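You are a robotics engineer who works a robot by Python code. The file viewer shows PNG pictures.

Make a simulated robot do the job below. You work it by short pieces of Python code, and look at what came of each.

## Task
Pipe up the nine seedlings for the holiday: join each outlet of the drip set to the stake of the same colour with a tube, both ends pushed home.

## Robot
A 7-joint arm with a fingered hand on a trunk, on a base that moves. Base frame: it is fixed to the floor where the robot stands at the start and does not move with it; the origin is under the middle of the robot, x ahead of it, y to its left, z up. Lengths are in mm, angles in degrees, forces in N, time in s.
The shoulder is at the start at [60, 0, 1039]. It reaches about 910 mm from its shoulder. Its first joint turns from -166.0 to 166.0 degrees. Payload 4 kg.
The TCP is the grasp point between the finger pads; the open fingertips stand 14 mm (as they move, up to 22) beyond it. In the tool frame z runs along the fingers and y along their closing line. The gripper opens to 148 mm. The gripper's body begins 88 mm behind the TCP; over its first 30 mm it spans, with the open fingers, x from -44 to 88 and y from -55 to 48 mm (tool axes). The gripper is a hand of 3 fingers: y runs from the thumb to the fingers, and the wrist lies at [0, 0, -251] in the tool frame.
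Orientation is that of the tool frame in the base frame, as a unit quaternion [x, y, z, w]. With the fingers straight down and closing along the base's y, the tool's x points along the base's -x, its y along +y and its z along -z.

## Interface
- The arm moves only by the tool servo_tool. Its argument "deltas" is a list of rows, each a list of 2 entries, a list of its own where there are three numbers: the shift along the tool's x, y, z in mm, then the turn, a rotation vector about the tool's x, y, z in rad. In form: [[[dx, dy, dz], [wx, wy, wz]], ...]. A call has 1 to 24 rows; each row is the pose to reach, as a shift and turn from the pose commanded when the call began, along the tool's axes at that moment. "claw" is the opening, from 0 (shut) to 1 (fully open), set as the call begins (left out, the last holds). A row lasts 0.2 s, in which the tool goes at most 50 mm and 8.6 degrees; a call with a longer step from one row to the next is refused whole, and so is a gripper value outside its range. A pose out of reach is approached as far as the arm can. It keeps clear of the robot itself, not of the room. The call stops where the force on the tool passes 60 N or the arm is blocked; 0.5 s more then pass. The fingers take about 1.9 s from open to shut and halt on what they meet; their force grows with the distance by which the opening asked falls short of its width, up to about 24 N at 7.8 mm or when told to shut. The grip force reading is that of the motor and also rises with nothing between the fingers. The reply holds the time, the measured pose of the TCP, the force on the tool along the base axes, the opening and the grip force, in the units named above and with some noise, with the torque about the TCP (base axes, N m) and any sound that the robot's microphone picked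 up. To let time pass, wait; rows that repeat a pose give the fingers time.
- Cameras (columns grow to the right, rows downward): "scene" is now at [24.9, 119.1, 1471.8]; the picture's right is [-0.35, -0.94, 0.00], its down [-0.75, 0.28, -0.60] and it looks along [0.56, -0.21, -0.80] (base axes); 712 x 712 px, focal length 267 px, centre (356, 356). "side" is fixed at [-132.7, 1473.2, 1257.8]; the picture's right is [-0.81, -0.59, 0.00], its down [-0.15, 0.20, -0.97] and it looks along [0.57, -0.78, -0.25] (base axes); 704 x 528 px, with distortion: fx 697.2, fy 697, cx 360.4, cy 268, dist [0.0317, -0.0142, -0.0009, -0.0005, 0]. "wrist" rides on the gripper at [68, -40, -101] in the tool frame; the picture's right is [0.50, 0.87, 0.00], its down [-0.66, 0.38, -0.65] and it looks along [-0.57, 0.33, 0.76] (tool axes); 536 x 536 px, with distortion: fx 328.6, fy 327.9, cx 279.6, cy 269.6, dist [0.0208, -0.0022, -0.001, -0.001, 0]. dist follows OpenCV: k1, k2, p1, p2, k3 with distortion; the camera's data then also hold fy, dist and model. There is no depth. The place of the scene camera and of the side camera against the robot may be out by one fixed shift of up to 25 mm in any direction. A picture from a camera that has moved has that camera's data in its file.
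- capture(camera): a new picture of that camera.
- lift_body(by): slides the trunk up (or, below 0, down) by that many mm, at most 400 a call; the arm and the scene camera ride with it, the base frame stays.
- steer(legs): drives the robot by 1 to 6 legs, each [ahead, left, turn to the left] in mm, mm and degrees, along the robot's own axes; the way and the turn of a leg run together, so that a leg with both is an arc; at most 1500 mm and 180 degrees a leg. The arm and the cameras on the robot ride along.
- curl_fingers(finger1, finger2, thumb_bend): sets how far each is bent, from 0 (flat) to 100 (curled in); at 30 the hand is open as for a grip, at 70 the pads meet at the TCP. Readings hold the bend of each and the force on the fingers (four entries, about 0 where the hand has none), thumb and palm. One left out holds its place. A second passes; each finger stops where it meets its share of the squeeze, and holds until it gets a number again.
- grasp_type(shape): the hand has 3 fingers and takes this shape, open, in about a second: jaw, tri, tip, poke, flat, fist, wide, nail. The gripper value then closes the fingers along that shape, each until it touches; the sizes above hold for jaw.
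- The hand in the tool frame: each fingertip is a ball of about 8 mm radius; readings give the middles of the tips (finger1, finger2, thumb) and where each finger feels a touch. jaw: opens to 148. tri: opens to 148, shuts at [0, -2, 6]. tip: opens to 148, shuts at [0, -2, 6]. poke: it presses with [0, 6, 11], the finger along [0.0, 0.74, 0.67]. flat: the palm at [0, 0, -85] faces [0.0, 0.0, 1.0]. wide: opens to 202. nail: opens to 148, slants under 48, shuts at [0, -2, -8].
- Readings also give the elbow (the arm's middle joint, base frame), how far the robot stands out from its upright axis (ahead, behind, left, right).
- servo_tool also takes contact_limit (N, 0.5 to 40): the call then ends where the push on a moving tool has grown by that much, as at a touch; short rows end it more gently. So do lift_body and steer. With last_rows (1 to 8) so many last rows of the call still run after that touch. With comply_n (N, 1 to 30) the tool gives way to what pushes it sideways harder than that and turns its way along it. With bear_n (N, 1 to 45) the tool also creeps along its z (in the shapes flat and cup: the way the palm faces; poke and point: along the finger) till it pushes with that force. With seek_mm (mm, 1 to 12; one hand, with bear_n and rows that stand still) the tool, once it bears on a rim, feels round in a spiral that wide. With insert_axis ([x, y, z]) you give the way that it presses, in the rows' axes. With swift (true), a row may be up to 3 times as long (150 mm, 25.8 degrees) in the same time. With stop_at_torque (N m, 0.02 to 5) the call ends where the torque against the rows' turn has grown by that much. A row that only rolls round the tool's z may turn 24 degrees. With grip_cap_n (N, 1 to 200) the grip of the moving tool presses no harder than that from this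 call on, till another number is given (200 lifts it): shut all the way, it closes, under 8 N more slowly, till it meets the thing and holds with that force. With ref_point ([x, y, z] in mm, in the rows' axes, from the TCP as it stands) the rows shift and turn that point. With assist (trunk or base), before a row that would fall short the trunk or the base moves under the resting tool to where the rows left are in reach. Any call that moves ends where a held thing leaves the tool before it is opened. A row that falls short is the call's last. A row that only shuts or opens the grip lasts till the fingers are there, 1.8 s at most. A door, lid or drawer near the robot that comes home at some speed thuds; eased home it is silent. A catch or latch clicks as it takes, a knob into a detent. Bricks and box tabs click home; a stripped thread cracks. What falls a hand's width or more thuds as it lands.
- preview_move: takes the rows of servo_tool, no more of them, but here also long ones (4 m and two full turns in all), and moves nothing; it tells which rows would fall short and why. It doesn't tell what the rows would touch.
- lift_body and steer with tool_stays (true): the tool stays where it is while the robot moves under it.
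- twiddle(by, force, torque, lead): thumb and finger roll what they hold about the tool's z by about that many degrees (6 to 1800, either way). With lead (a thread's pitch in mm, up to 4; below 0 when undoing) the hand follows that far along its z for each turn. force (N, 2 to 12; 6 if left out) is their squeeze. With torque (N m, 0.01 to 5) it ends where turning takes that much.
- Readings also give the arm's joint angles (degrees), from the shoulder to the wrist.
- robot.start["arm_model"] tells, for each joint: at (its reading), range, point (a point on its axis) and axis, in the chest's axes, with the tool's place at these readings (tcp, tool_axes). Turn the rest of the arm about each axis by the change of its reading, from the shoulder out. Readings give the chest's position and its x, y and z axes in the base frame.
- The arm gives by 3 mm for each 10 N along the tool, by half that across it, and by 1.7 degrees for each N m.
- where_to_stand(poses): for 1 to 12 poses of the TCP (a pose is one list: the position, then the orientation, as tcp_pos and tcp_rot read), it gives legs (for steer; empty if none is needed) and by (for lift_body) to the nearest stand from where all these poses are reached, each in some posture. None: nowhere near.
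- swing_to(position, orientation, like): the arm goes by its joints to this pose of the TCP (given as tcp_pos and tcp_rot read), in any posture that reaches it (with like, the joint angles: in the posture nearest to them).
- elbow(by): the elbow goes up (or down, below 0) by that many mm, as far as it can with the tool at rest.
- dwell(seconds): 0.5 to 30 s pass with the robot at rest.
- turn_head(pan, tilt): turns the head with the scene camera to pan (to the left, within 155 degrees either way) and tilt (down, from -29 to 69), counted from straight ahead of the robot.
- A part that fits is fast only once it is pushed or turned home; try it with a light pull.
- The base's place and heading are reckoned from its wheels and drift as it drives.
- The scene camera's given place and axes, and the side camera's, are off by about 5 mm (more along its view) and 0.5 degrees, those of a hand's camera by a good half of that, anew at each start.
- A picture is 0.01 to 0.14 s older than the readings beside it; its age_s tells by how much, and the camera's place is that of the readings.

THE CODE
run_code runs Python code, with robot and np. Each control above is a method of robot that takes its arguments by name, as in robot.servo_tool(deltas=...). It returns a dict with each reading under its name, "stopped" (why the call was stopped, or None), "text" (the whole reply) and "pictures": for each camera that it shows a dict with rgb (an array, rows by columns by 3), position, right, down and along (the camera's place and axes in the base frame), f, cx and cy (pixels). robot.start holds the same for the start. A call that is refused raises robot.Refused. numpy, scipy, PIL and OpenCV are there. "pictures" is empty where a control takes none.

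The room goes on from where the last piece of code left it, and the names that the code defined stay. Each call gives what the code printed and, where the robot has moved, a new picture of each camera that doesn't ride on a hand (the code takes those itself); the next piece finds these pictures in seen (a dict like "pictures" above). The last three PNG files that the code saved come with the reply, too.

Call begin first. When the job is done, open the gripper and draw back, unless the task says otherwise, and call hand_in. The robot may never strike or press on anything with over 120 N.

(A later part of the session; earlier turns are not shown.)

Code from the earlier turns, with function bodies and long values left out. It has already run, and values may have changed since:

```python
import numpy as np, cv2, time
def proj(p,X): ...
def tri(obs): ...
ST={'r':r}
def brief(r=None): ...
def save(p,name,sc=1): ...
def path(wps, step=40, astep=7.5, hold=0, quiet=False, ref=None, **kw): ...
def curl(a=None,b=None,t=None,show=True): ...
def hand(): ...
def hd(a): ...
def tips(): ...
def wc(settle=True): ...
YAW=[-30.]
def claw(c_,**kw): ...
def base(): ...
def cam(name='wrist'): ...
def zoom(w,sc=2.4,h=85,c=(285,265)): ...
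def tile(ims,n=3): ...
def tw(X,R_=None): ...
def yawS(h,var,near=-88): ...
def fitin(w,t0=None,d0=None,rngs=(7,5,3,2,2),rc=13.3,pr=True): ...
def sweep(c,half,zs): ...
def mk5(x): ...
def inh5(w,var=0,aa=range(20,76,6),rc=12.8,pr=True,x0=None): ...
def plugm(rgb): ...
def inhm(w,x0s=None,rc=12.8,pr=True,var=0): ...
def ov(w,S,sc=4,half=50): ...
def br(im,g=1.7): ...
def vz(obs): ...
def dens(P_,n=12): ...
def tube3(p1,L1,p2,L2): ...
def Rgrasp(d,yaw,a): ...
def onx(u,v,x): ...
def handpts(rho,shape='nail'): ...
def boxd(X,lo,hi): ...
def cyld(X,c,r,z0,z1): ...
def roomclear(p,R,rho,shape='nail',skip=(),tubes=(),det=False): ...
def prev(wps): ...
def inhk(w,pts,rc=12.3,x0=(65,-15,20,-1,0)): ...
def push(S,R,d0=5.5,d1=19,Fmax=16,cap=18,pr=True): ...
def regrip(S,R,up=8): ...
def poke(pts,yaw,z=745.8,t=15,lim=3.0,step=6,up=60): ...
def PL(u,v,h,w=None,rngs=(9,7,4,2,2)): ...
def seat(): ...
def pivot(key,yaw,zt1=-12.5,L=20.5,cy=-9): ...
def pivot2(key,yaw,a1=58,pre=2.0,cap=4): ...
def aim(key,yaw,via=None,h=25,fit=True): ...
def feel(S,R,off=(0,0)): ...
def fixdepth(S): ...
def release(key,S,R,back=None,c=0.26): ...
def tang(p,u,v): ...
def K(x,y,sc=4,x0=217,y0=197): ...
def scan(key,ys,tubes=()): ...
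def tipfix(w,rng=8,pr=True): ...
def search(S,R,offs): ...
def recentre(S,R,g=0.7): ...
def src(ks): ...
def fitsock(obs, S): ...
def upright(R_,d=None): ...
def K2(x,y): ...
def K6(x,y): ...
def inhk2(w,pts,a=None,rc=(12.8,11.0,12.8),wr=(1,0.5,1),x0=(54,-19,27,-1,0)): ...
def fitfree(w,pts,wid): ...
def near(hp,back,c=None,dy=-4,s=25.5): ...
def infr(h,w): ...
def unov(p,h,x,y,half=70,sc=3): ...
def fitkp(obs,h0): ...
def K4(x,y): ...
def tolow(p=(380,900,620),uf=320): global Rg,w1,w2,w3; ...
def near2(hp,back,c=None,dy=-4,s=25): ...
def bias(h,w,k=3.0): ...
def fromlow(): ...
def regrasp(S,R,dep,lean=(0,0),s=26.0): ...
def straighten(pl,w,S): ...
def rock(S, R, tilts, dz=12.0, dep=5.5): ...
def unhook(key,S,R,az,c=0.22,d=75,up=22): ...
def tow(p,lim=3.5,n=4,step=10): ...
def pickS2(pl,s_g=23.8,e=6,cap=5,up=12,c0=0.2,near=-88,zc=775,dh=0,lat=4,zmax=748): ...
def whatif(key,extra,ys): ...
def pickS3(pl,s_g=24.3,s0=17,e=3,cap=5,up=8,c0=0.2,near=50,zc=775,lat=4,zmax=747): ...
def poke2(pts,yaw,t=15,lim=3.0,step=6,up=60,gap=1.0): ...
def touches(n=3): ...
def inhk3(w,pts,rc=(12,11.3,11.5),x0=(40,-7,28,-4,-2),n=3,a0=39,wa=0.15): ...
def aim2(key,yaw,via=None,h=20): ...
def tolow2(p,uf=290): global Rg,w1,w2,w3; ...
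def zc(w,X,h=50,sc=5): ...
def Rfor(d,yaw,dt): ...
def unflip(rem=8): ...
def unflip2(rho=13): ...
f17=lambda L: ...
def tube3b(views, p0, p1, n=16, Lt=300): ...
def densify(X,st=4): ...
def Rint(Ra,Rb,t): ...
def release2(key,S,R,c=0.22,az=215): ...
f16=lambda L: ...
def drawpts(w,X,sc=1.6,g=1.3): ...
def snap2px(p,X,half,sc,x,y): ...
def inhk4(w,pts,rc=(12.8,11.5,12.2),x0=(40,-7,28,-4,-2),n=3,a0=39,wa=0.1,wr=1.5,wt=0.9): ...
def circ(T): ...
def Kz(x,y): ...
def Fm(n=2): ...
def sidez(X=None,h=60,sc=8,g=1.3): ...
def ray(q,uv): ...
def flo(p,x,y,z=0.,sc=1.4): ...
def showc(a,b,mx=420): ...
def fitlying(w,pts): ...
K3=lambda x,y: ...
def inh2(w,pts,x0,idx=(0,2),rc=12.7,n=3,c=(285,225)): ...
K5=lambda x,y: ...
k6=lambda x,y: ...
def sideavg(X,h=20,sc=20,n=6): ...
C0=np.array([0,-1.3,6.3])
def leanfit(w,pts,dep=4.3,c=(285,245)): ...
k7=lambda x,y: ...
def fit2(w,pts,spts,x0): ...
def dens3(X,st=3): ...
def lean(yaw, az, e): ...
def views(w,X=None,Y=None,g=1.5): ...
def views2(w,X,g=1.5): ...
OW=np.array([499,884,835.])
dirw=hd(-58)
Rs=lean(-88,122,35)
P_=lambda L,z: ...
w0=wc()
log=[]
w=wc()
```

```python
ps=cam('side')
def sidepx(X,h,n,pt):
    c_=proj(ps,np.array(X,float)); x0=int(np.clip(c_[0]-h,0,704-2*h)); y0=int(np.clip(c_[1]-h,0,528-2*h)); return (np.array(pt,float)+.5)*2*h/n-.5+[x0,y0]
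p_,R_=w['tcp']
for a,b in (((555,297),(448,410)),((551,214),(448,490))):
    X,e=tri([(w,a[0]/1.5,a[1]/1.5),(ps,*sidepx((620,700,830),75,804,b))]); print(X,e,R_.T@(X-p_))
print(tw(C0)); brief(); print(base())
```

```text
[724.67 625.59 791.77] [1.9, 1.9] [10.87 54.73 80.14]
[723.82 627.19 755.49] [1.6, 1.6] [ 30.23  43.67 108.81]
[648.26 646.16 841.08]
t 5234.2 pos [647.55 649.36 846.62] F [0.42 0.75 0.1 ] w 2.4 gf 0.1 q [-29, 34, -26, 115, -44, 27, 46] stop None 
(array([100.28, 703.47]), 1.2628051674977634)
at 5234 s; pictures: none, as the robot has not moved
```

```python
curl(b=61)
Rs2=lean(-66,140,43)
r=path([(P_(280,852),Rs2)],ref=C0,step=4,astep=3,quiet=True); brief(); w=wc(); hand()
save(tile([br(zoom(w,2,134,(285,225)),1.4),cv2.resize(sidez(np.array([660,650,830.]),60,8),(536,536))],2),'a.png',1.5)
```

```text
tips [[8.9, 5.2, 6.5], [-21.3, 12.6, 6.2], [0.5, -10.2, 5.7]] ff [0.0, 0.0, 0.1, 0.1, 0.1, 0.0] gf 0.0 touch None F [-0.34  0.73 -0.2 ]
t 5236.9 pos [644.97 649.7  851.82] F [-0.21  0.45 -0.7 ] w 2.3 gf 0.0 q [-43, 35, -42, 123, -64, 13, 57] stop stopped in row 7: the held thing left the tool; the commanded pose is now the measured one 
t 5236.9 pos [644.97 649.7  851.82] F [-0.21  0.45 -0.7 ] w 2.3 gf 0.0 q [-43, 35, -42, 123, -64, 13, 57] stop stopped in row 7: the held thing left the tool; the commanded pose is now the measured one 
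  tips [[8.9, 5.2, 6.5], [-21.3, 12.6, 6.2], [0.5, -10.2, 5.7]] ff [0.1, 0.1, 0.0, 0.1, 0.1, 0.0] gf 0.0 touch None F [-0.78  0.74  0.5 ]
at 5238 s; pictures: scene, side, a.png
```

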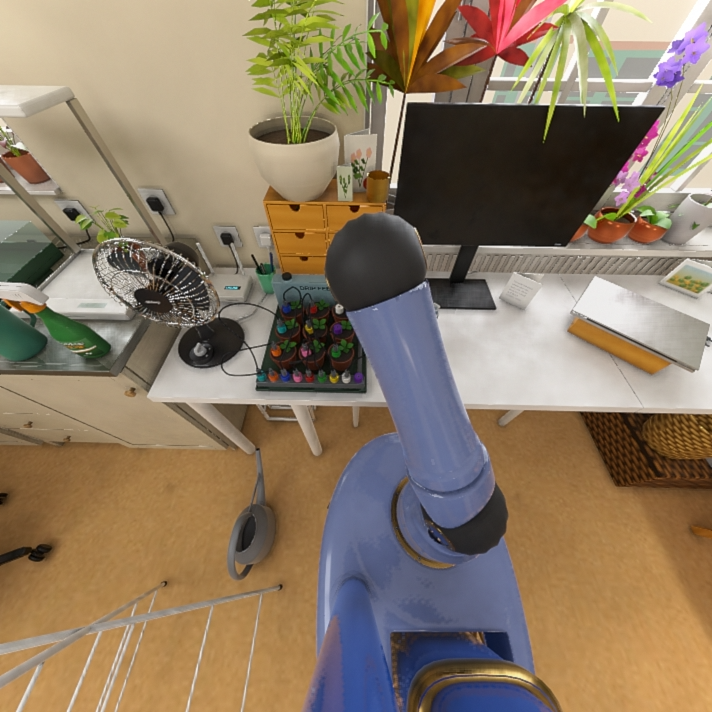

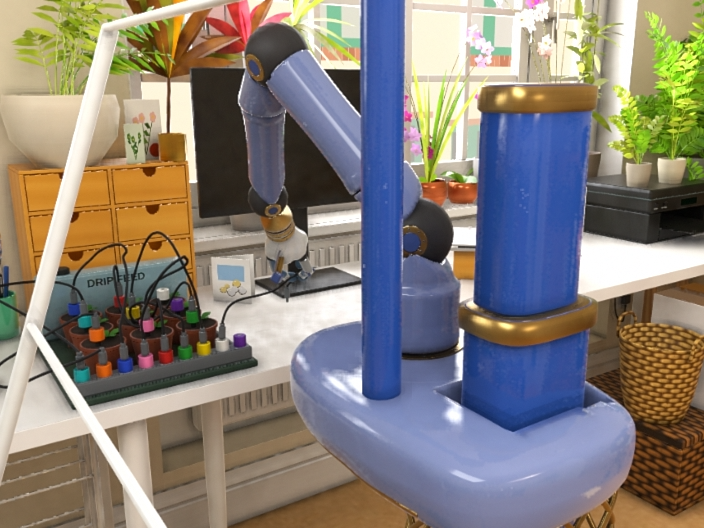

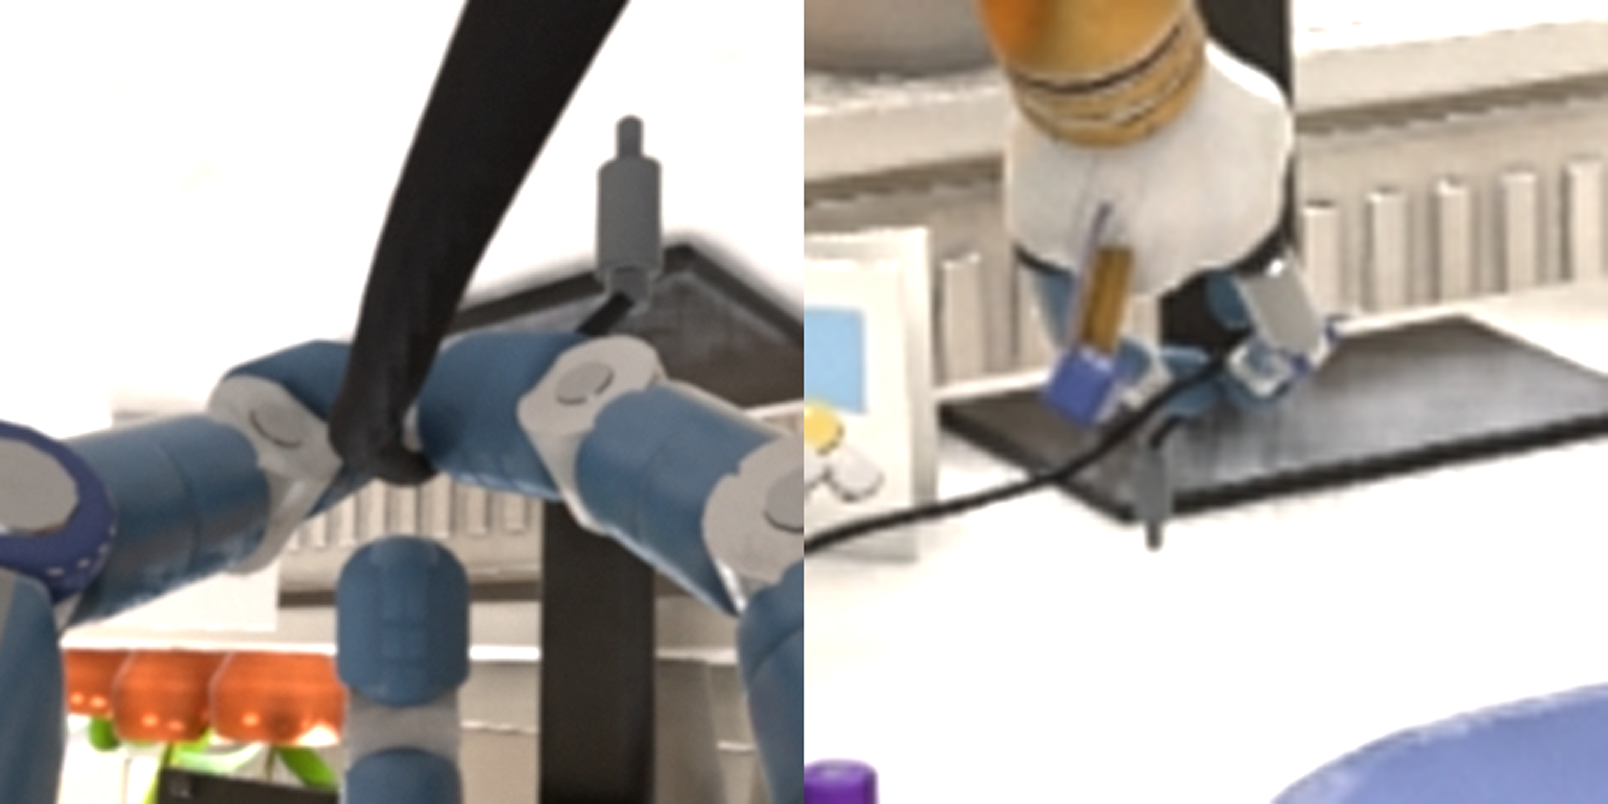

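```python
curl(b=68.5); w=wc(); hand()
save(tile([br(zoom(w,3,89,(285,225)),1.4),cv2.resize(sidez(np.array([660,650,830.]),60,8),(534,534))],2),'a.png',1.5)
```

```text
tips [[8.9, 5.2, 6.5], [-12.4, 7.1, 6.9], [0.1, -9.5, 6.2]] ff [0.1, 0.0, 0.0, 0.1, 0.1, 0.0] gf 0.1 touch None F [-0.11  0.72  0.1 ]
  tips [[8.9, 5.2, 6.5], [-11.0, 7.0, 6.6], [0.1, -9.5, 6.2]] ff [0.0, 0.0, 0.0, 0.0, 0.1, 0.0] gf 0.1 touch None F [-0.19  1.12 -1.1 ]
at 5240 s; pictures: scene, side, a.png
```

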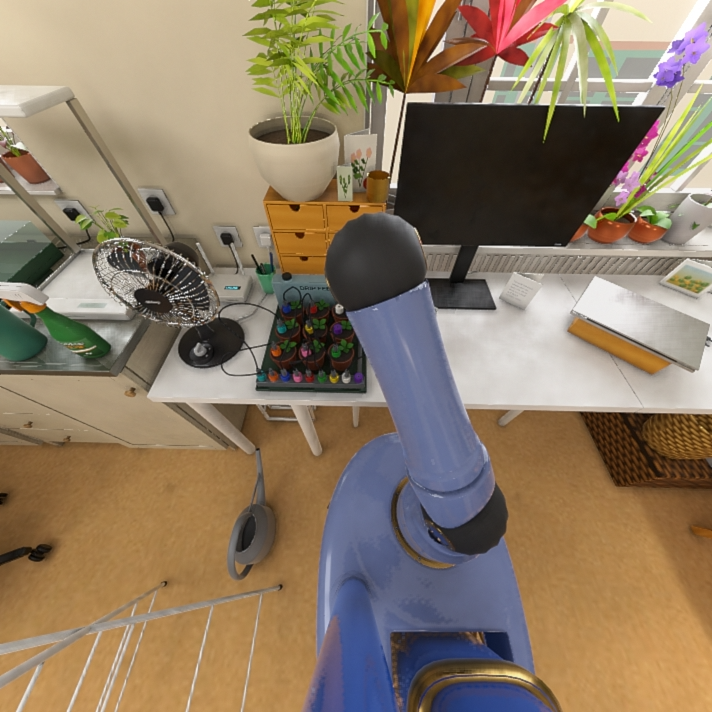

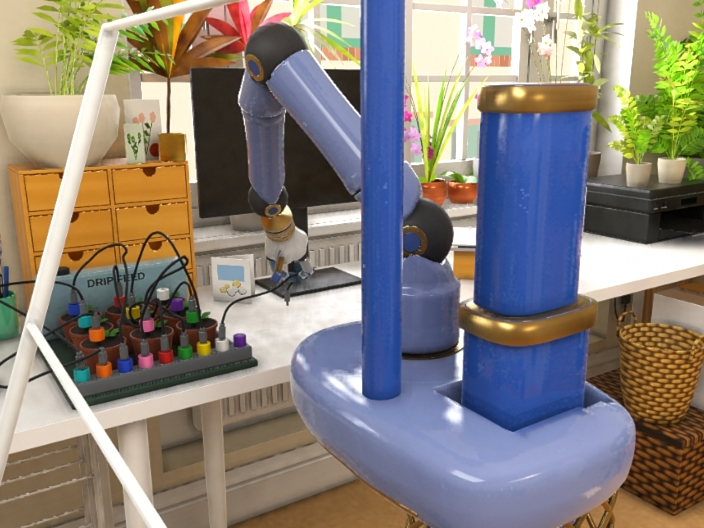

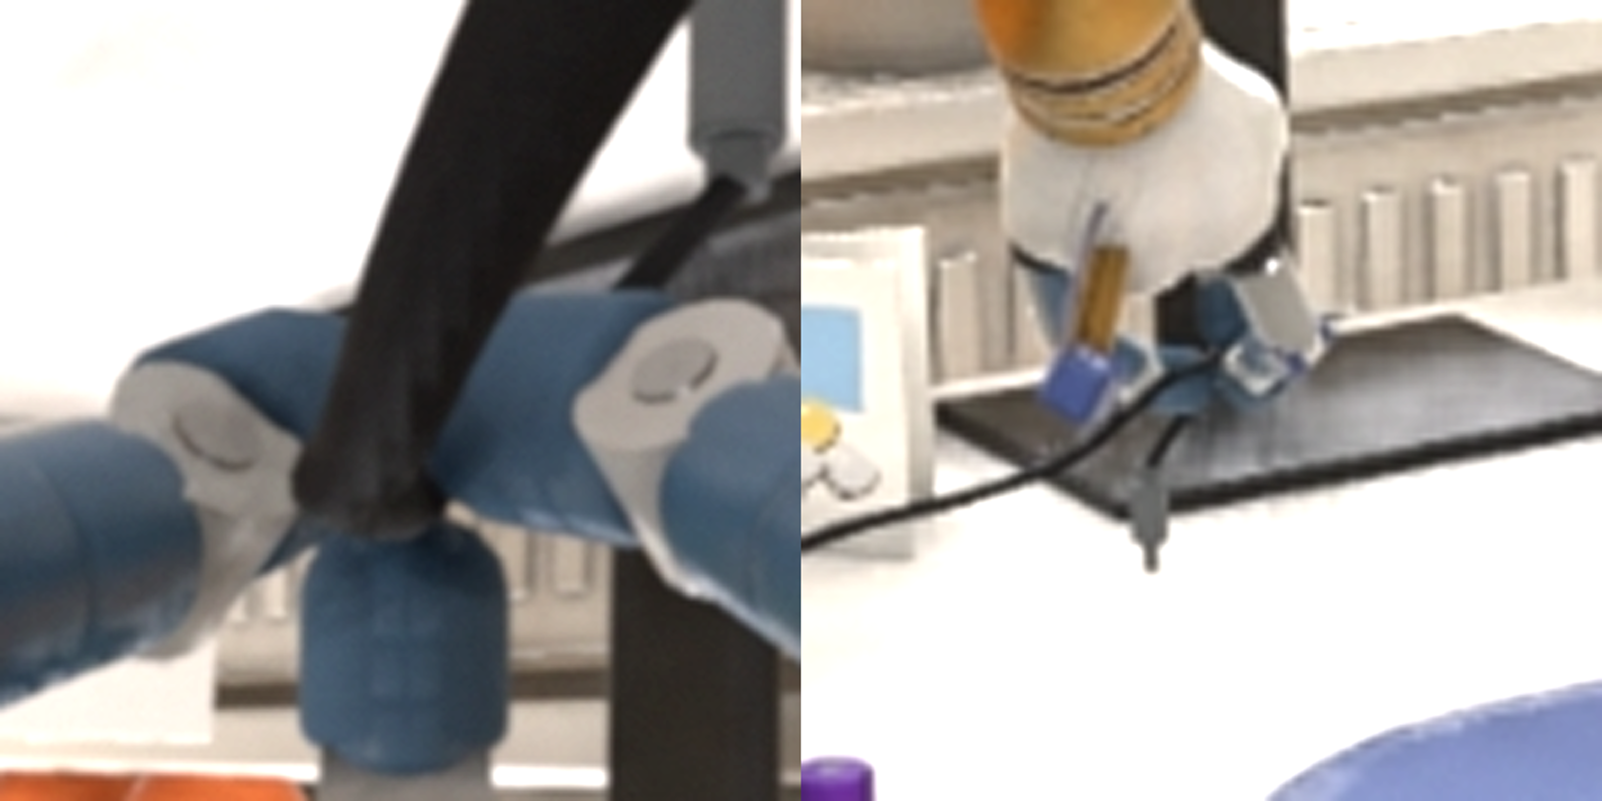

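```python
curl(b=69.3)
Rs3=lean(-74,132,37)
log=[]
for L,z in [(292,852),(304,850),(316,848),(328,846)]:
    r=path([(P_(L,z),Rs3)],ref=C0,step=2.5,astep=2,quiet=True); F=Fm(1); log.append((L,round(float(np.linalg.norm(F)),1)))
    if np.linalg.norm(F)>3.6: break
print(log); hand(); w=wc(); brief()
save(tile([br(zoom(w,2,134,(285,225)),1.4),cv2.resize(sidez(tw(C0),60,8),(536,536))],2),'a.png',1.5)
```

```text
tips [[8.9, 5.2, 6.5], [-10.4, 6.5, 7.1], [0.1, -9.5, 6.2]] ff [0.1, 0.0, 0.0, 0.0, 0.1, 0.0] gf 0.1 touch None F [-0.62  0.15 -0.5 ]
[(292, 1.8), (304, 2.6), (316, 1.6), (328, 3.9)]
  tips [[11.2, 4.3, 7.0], [-7.6, 3.5, 4.8], [0.3, -10.1, 6.4]] ff [0.0, 0.0, 0.0, 0.1, 0.0, 0.0] gf 0.1 touch None F [-2.23  3.15  0.1 ]
t 5249.6 pos [672.62 610.49 853.32] F [-2.06  3.01  0.  ] w 4.2 gf 0.1 q [-23, 33, -27, 115, -53, 17, 37] stop None
at 5250 s; pictures: scene, side, a.png
```

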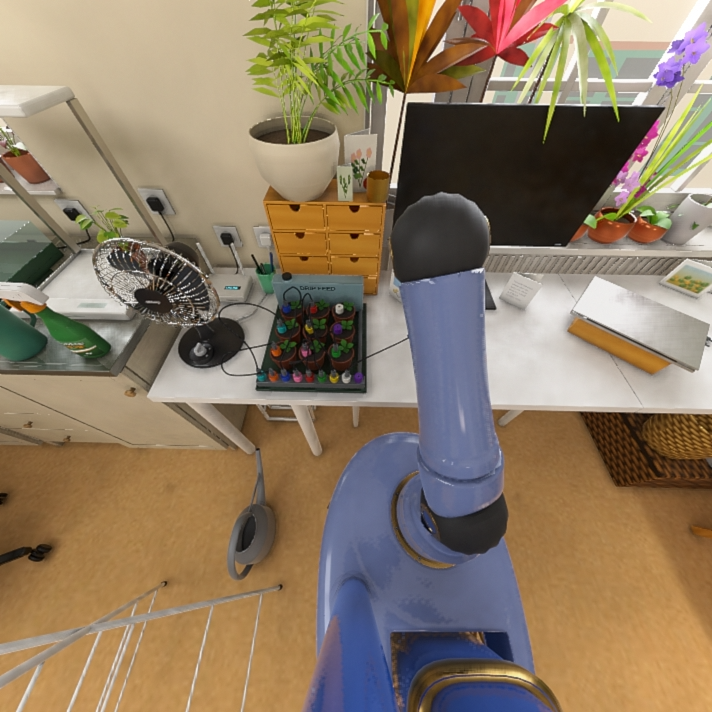

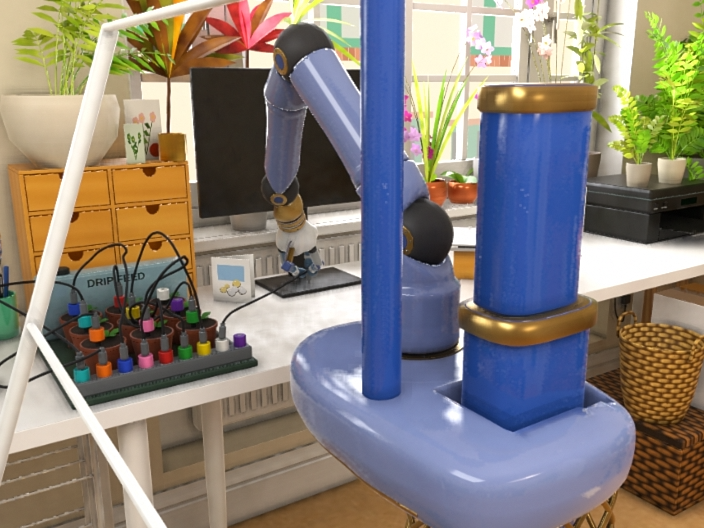

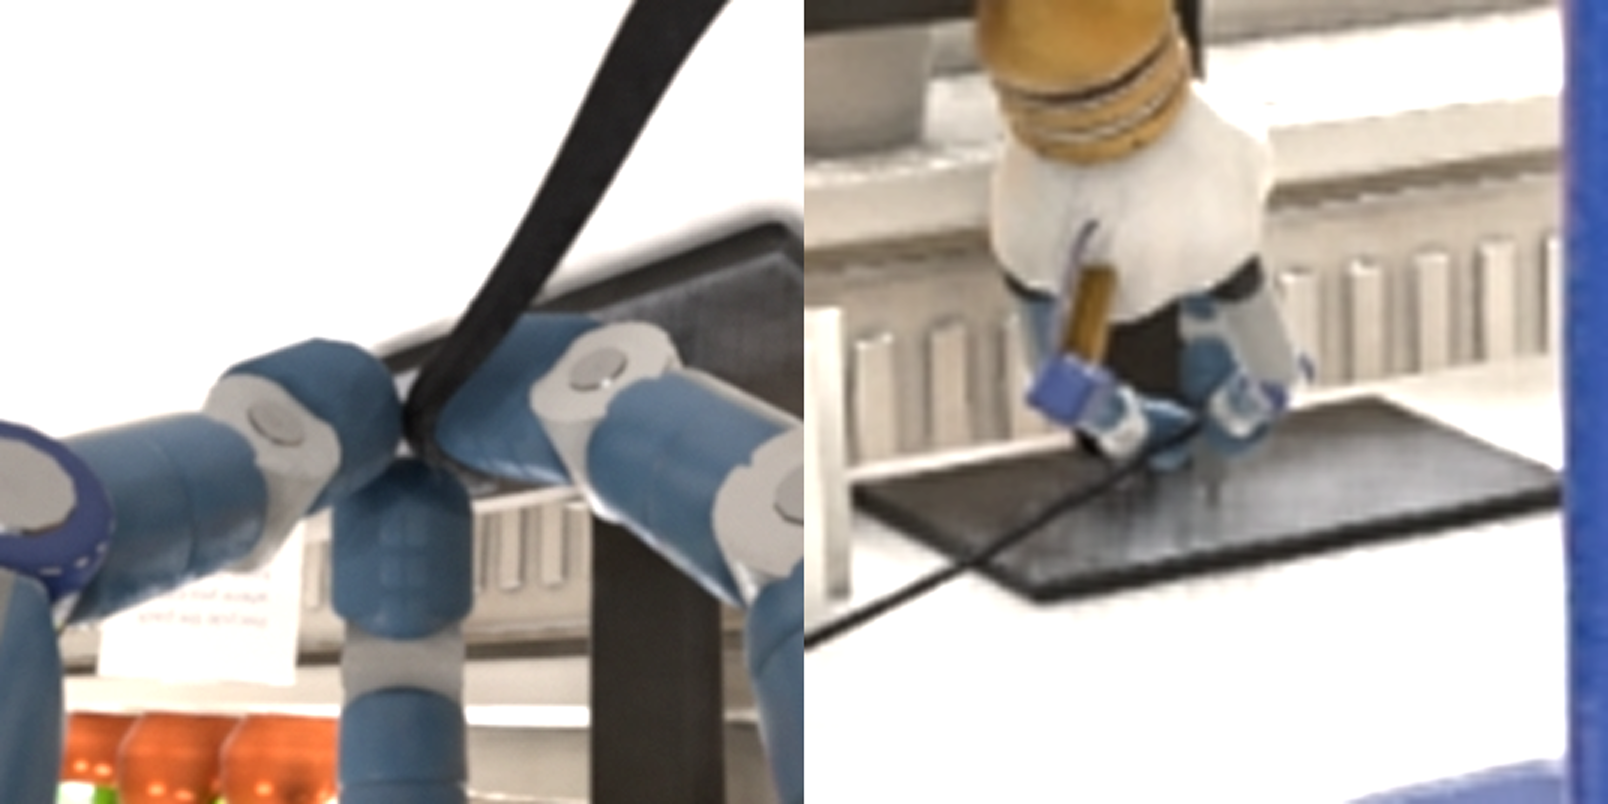

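```python
Rs4=lean(-95,124,33)
r=path([(P_(308,850),Rs3),(P_(306,856),Rs4)],ref=C0,step=3,astep=3,quiet=True); print(Fm()); hand(); w=wc(); brief()
save(tile([br(zoom(w,2,134,(285,225)),1.4),cv2.resize(sidez(tw(C0),50,8,1.6),(536,536))],2),'a.png',1.5)
```

```text
[ 0.44 -0.35 -0.3 ]
  tips [[11.3, 6.4, 7.0], [-8.1, 3.8, 6.1], [0.3, -10.1, 6.4]] ff [0.0, 0.0, 0.1, 0.0, 0.0, 0.1] gf 0.0 touch None F [-0.07 -0.8  -0.1 ]
t 5254.7 pos [663.17 626.84 863.62] F [ 0.44 -0.24  0.3 ] w 4.2 gf 0.1 q [-22, 31, -23, 112, -39, 27, 43] stop None
at 5255 s; pictures: scene, side, a.png
```

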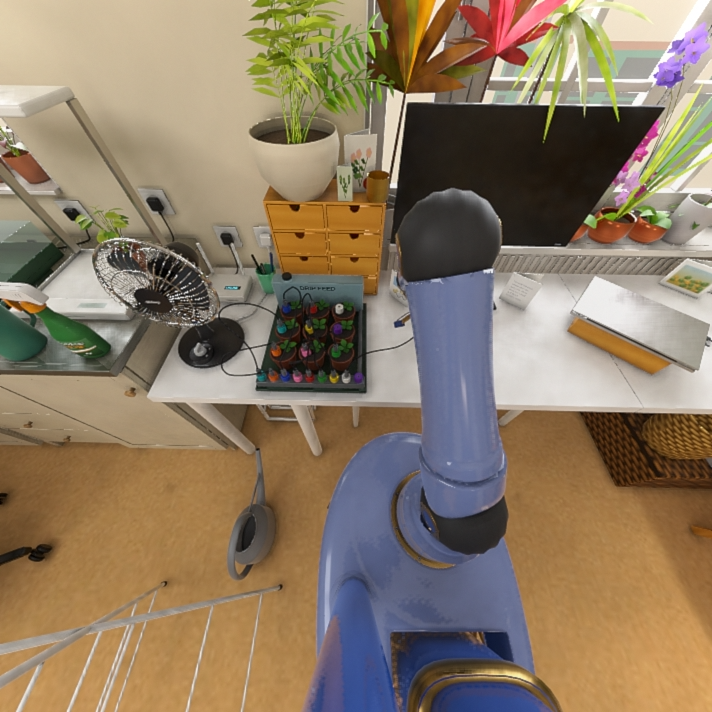

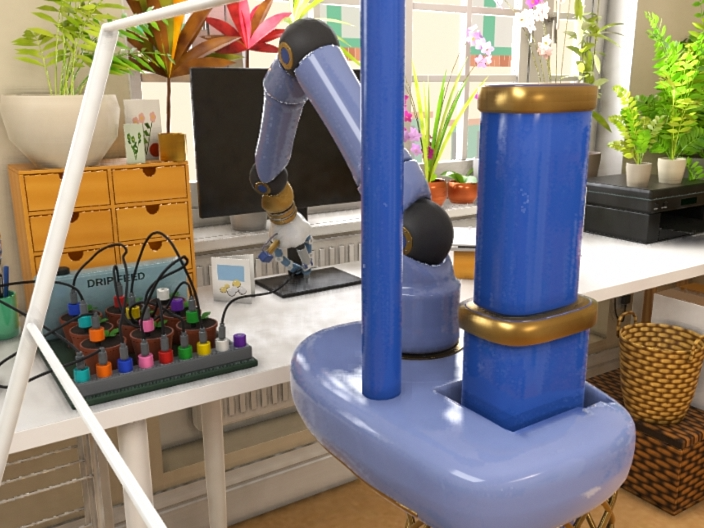

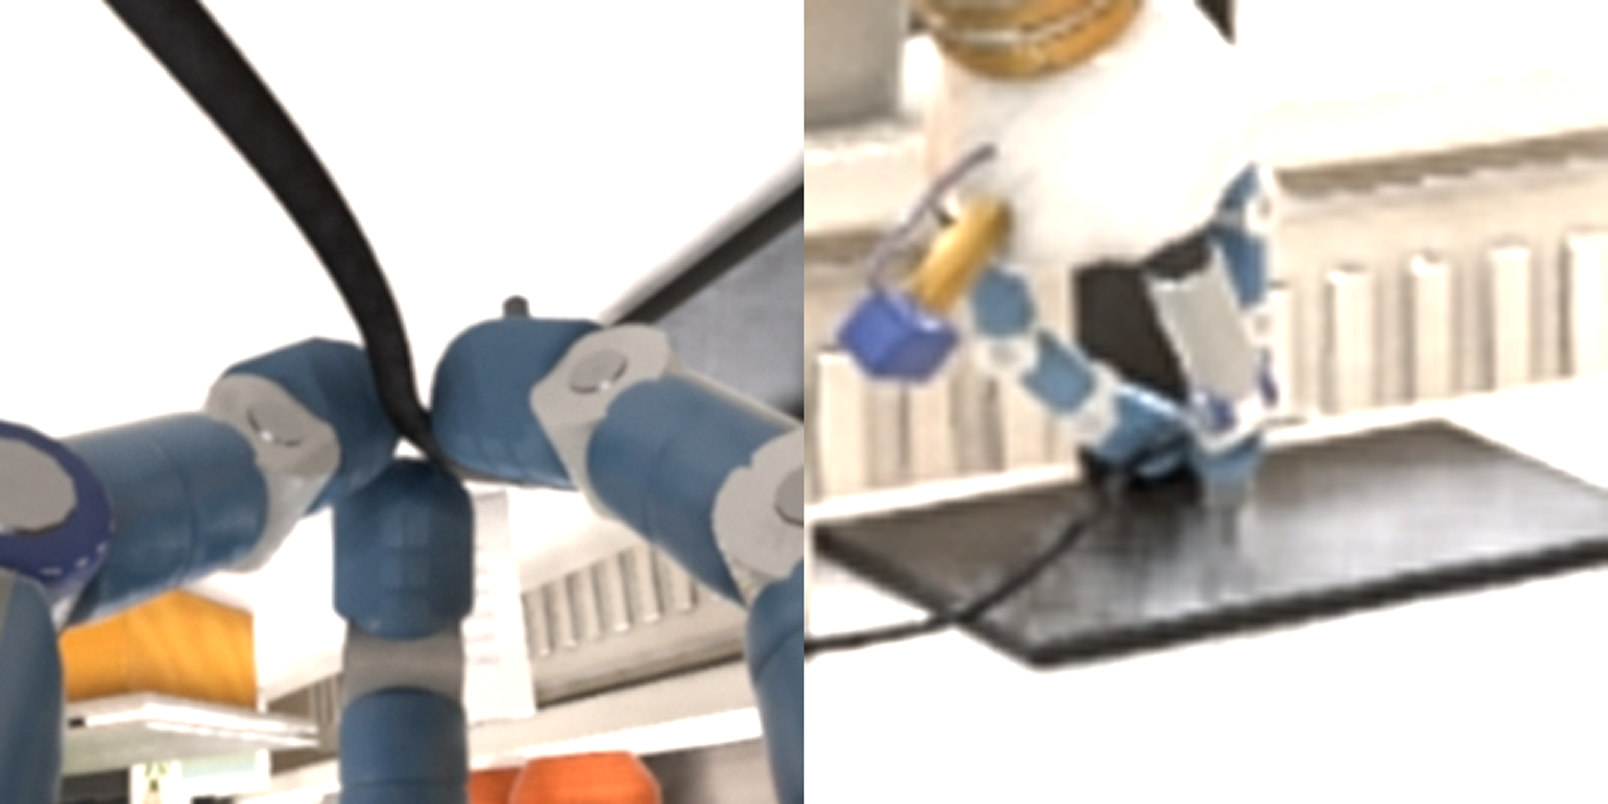

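```python
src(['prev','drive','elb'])
for yaw,az,e in ((-95,140,50),(-100,150,50),(-105,135,52)):
    Rt=lean(yaw,az,e); en=Rt.T@np.r_[hd(122)[:2],0.1]; tl=Rt.T@np.array([0.9,-0.3,-0.3]); cm=np.array([68,-40,-101.])-C0
    print(yaw,az,e,'entry phi',np.degrees(np.arctan2(en[1],en[0])).round(),'slope',np.degrees(np.arcsin(-en[2]/np.linalg.norm(en))).round(),'cam dist',np.linalg.norm(np.cross(cm,en/np.linalg.norm(en))).round(),'tail',np.degrees(np.arctan2(tl[1],tl[0])).round(),np.degrees(np.arcsin(tl[2]/np.linalg.norm(tl))).round(),'camz',(Rt@cm)[2].round(),'knuck',[(Rt@(np.array(k)-C0))[2].round() for k in ([0,-55,-35],[48,27,-35])])
```

```text
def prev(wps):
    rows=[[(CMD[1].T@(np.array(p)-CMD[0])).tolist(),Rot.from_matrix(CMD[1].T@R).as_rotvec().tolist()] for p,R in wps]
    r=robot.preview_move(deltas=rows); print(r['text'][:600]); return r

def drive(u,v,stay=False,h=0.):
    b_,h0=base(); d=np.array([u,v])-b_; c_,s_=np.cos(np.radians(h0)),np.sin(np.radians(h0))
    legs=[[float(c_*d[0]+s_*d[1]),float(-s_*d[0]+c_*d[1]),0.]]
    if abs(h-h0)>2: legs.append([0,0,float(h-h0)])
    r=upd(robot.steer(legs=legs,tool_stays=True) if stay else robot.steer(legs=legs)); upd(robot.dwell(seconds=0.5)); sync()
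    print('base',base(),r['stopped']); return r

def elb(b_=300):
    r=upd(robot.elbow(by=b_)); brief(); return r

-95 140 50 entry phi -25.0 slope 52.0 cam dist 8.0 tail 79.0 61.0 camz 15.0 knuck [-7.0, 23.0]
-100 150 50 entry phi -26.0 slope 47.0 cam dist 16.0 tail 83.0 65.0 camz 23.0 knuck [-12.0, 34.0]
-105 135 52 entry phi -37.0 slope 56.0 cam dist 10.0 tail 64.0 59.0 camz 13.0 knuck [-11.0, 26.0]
at 5255 s; pictures: none, as the robot has not moved
```

```python
Rs5=lean(-88,124,33)
r=path([(P_(306,808),Rs5)],ref=C0,step=5,astep=3,quiet=True)
curl(b=65); w0=wc()
log=[]
for L in (318,326,334,342):
    r=path([(P_(L,805),Rs5)],ref=C0,step=2,astep=2,quiet=True); F=Fm(1); log.append((L,round(float(np.linalg.norm(F)),1)))
    if np.linalg.norm(F)>3.6: break
print(log); hand(); w=wc(); brief()
save(tile([br(zoom(w0,2,134,(285,225)),1.4),br(zoom(w,2,134,(285,225)),1.4),cv2.resize(sidez(tw(C0),50,8,1.2),(536,536))],3),'a.png',1.1)
```

```text
tips [[11.3, 6.4, 7.0], [-15.1, 8.4, 5.8], [0.3, -10.1, 6.4]] ff [0.1, 0.0, 0.1, 0.1, 0.0, 0.0] gf 0.0 touch None F [-0.06 -0.36 -0.6 ]
t 5266.0 pos [678.81 600.69 810.12] F [-1.   -0.46  0.6 ] w 2.2 gf 0.3 q [-17, 40, -22, 109, -42, 21, 39] stop stopped in row 4: the held thing left the tool; the commanded pose is now the measured one 
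[(318, 1.0), (326, 2.8), (334, 2.5), (342, 1.0)]
  tips [[8.9, 4.1, 5.4], [-15.1, 8.4, 5.8], [0.3, -10.1, 6.4]] ff [0.1, 0.1, 0.0, 0.0, 0.1, 0.0] gf 0.4 touch None F [0.77 0.47 0.3 ]
t 5267.1 pos [678.77 600.78 810.02] F [-0.01 -0.22 -0.3 ] w 2.2 gf 0.1 q [-17, 40, -22, 109, -42, 21, 39] stop None
at 5267 s; pictures: scene, side, a.png
```

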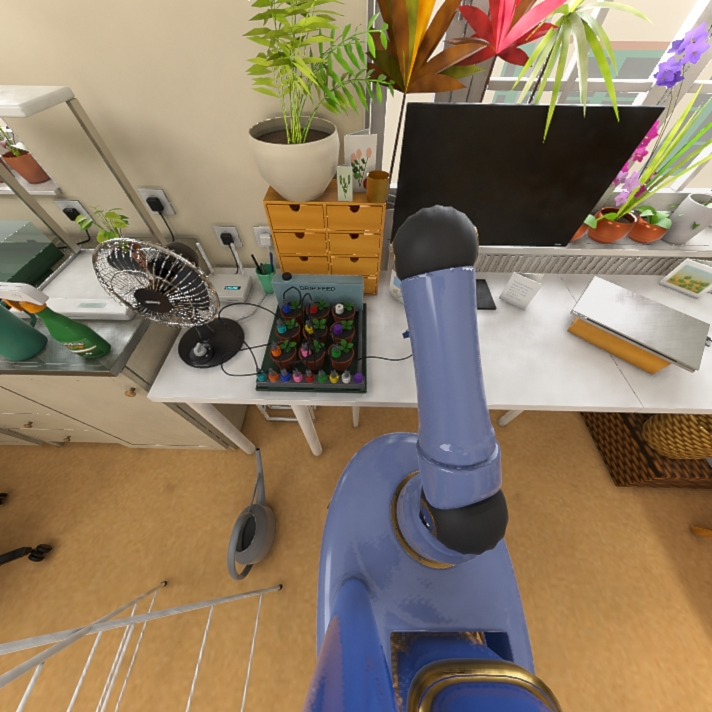

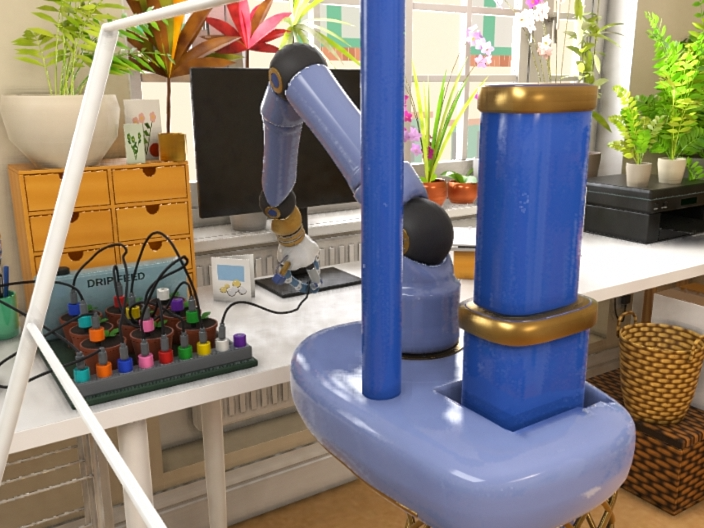

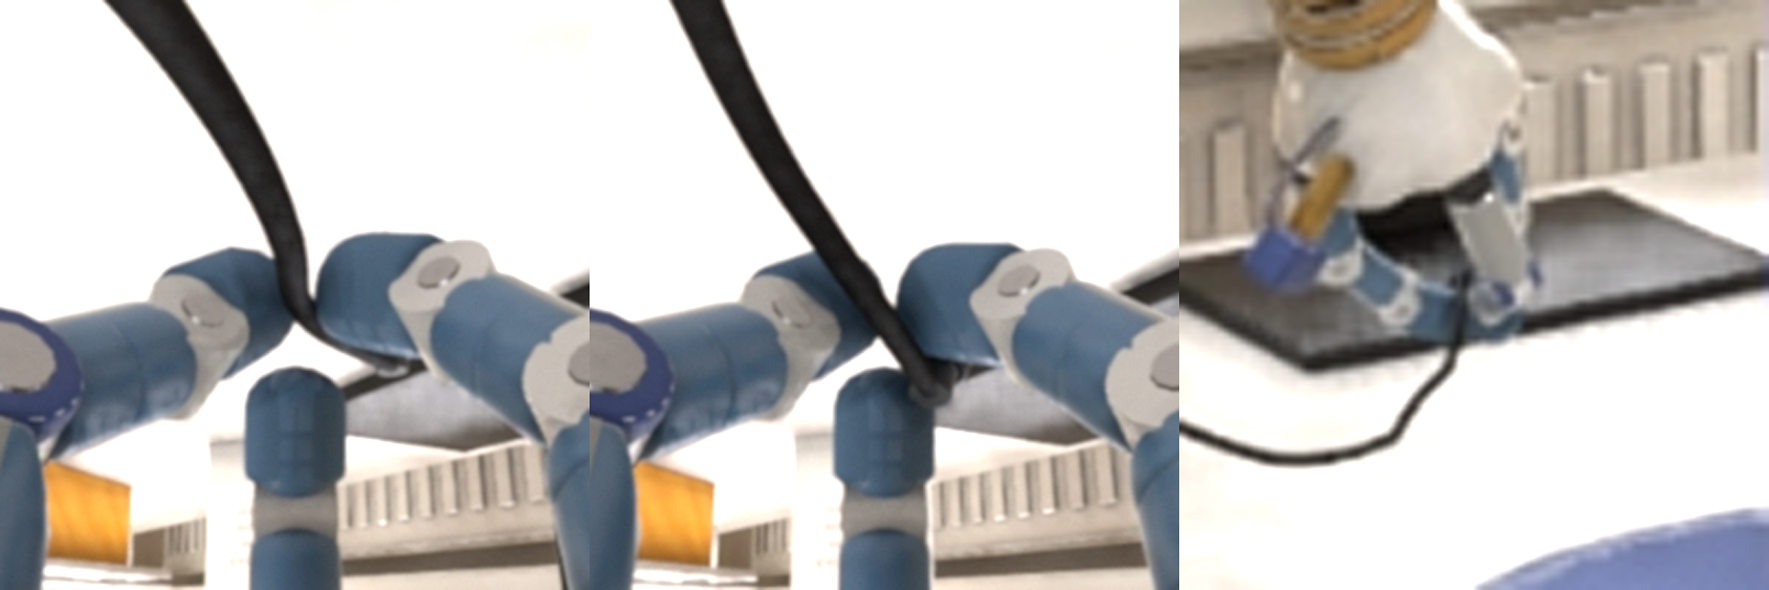

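```python
save(br(zoom(w,8,55,(305,245)),2.0),'a.png'); im,pf=sideavg(tw(C0),h=28,sc=15,n=5); save(br(im,1.5),'b.png'); print([pf(tw(t)) for t in tips()])
```

```text
[array([369.93, 451.1 ]), array([478.04, 349.34]), array([469.43, 467.32])]
at 5267 s; pictures: a.png, b.png
```

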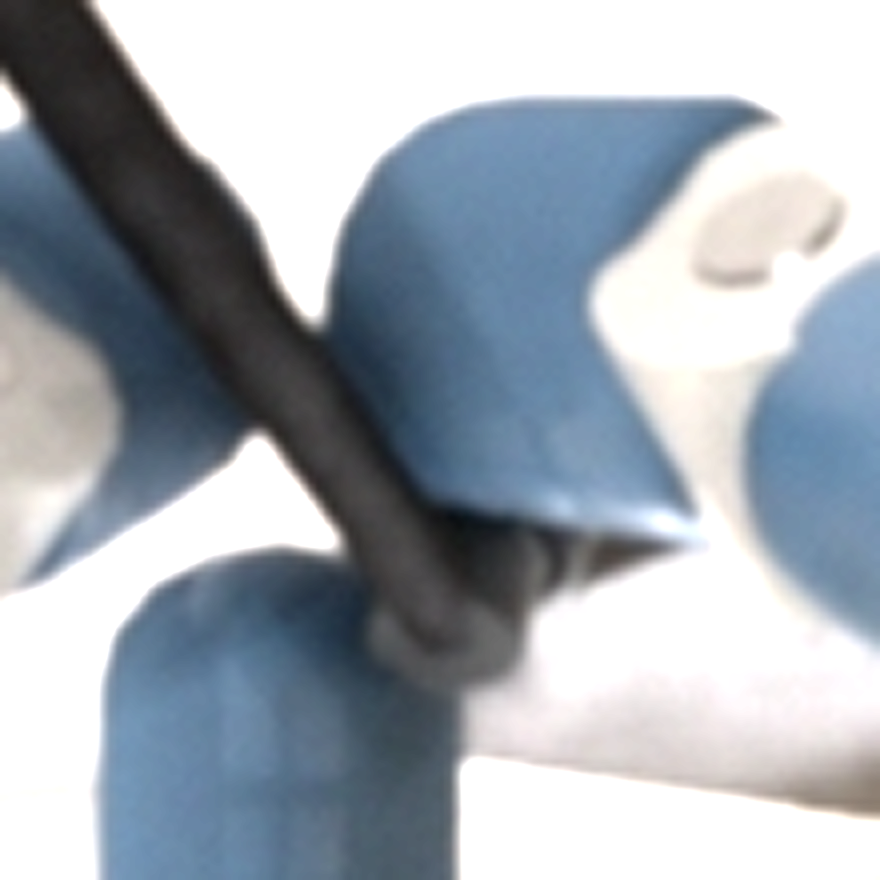

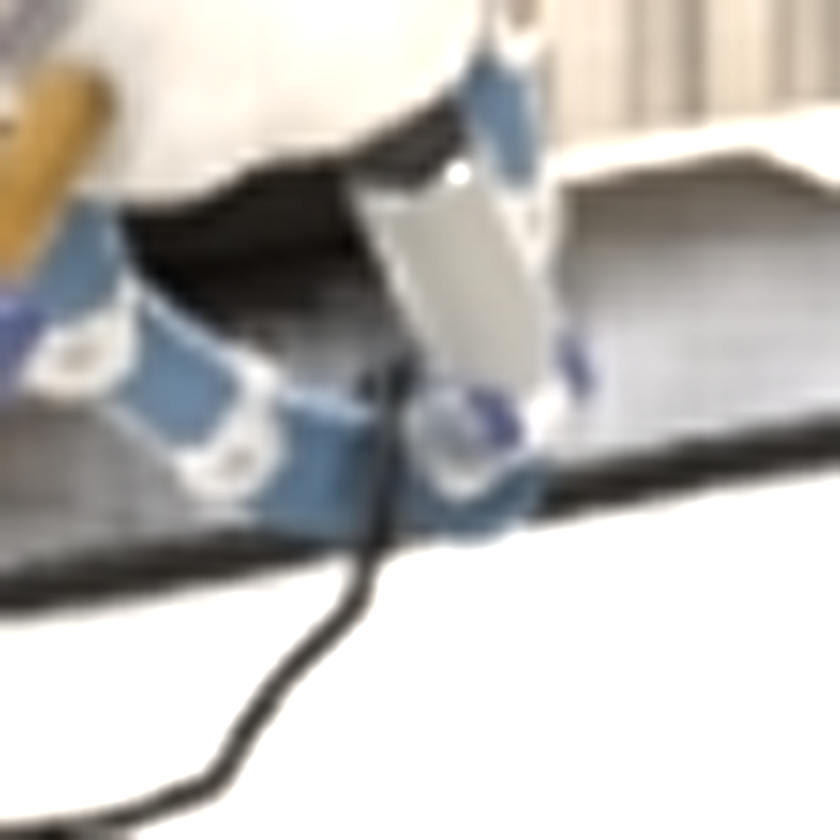

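```python
curl(b=64); w=wc(); hand()
im,pf=sideavg(tw(C0)-[0,0,10],h=28,sc=12,n=3)
save(tile([br(zoom(w,6,56,(295,240)),2.0),br(im,1.3)],2),'a.png')
```

```text
tips [[8.9, 4.1, 5.4], [-16.1, 8.8, 5.6], [-0.3, -9.3, 5.6]] ff [0.0, 0.1, 0.1, 0.1, 0.0, 0.0] gf 0.0 touch None F [ 0.08 -0.18  0.  ]
  tips [[8.9, 4.1, 5.4], [-16.1, 8.8, 5.6], [-0.3, -9.3, 5.6]] ff [0.0, 0.2, 0.0, 0.0, 0.0, 0.0] gf 0.0 touch None F [ 0.18  0.08 -0.1 ]
at 5268 s; pictures: scene, side, a.png
```

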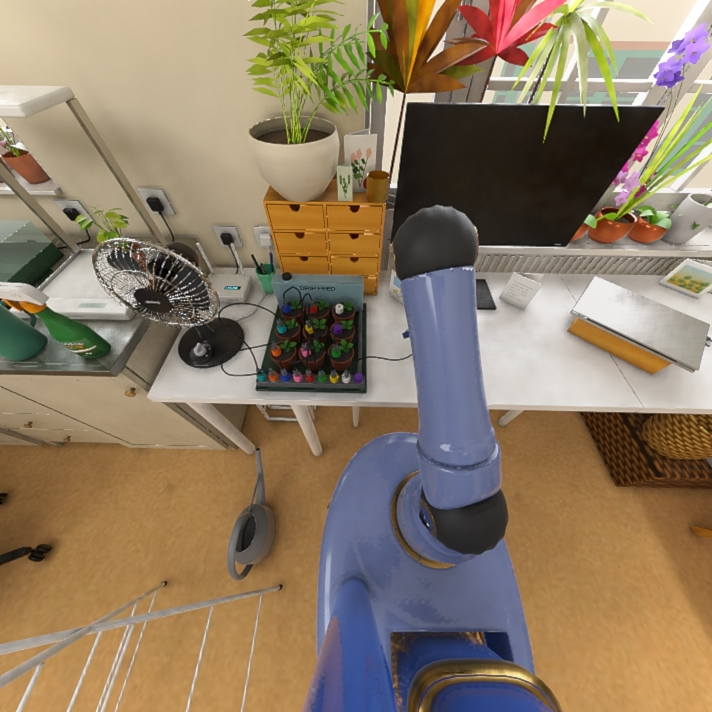

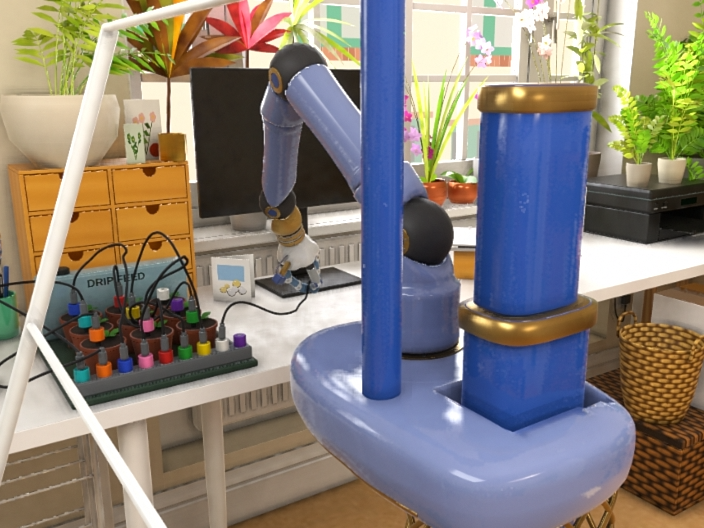

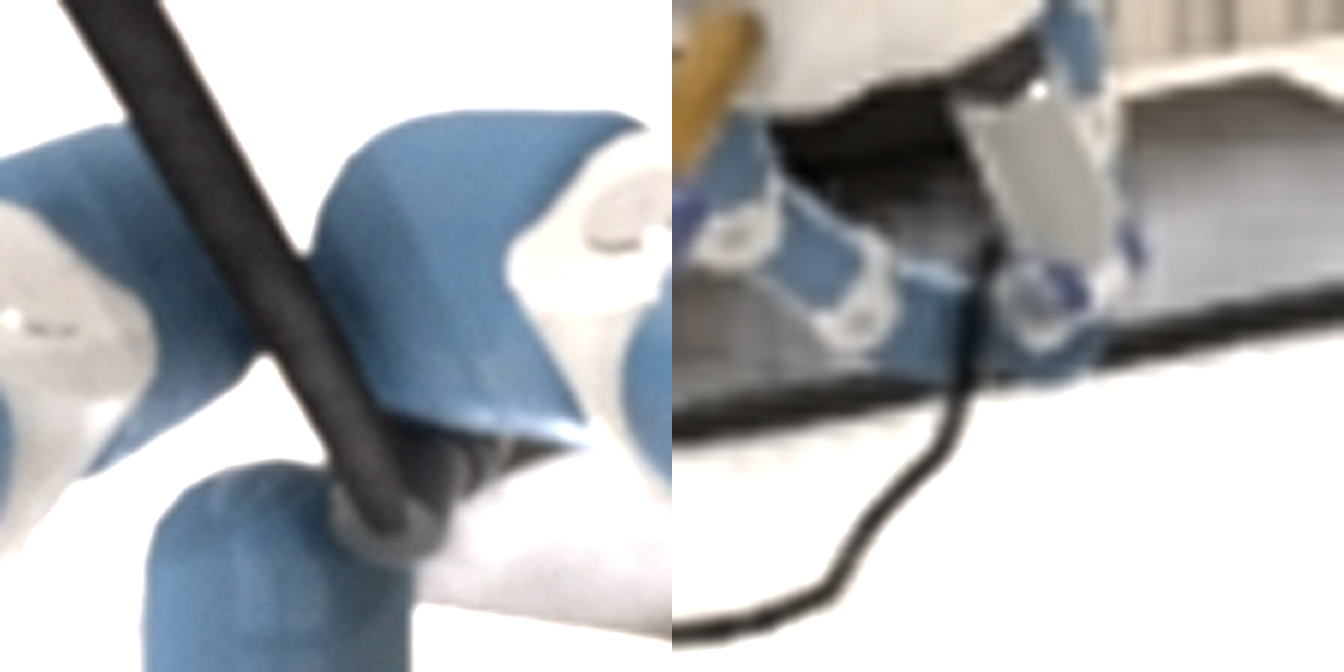

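```python
r=path([(P_(322,800),lean(-88,124,16))],ref=C0,step=3,astep=2.5,quiet=True)
w=wc(); hand()
im,pf=sideavg(tw(C0)-[0,0,10],h=28,sc=12,n=3)
save(tile([br(zoom(w,6,56,(295,240)),2.0),br(im,1.3)],2),'a.png')
```

```text
tips [[8.9, 4.1, 5.4], [-16.1, 8.8, 5.6], [-0.3, -9.3, 5.6]] ff [0.0, 0.1, 0.0, 0.0, 0.0, 0.1] gf 0.0 touch None F [-0.29  0.64 -0.3 ]
at 5271 s; pictures: scene, side, a.png
```

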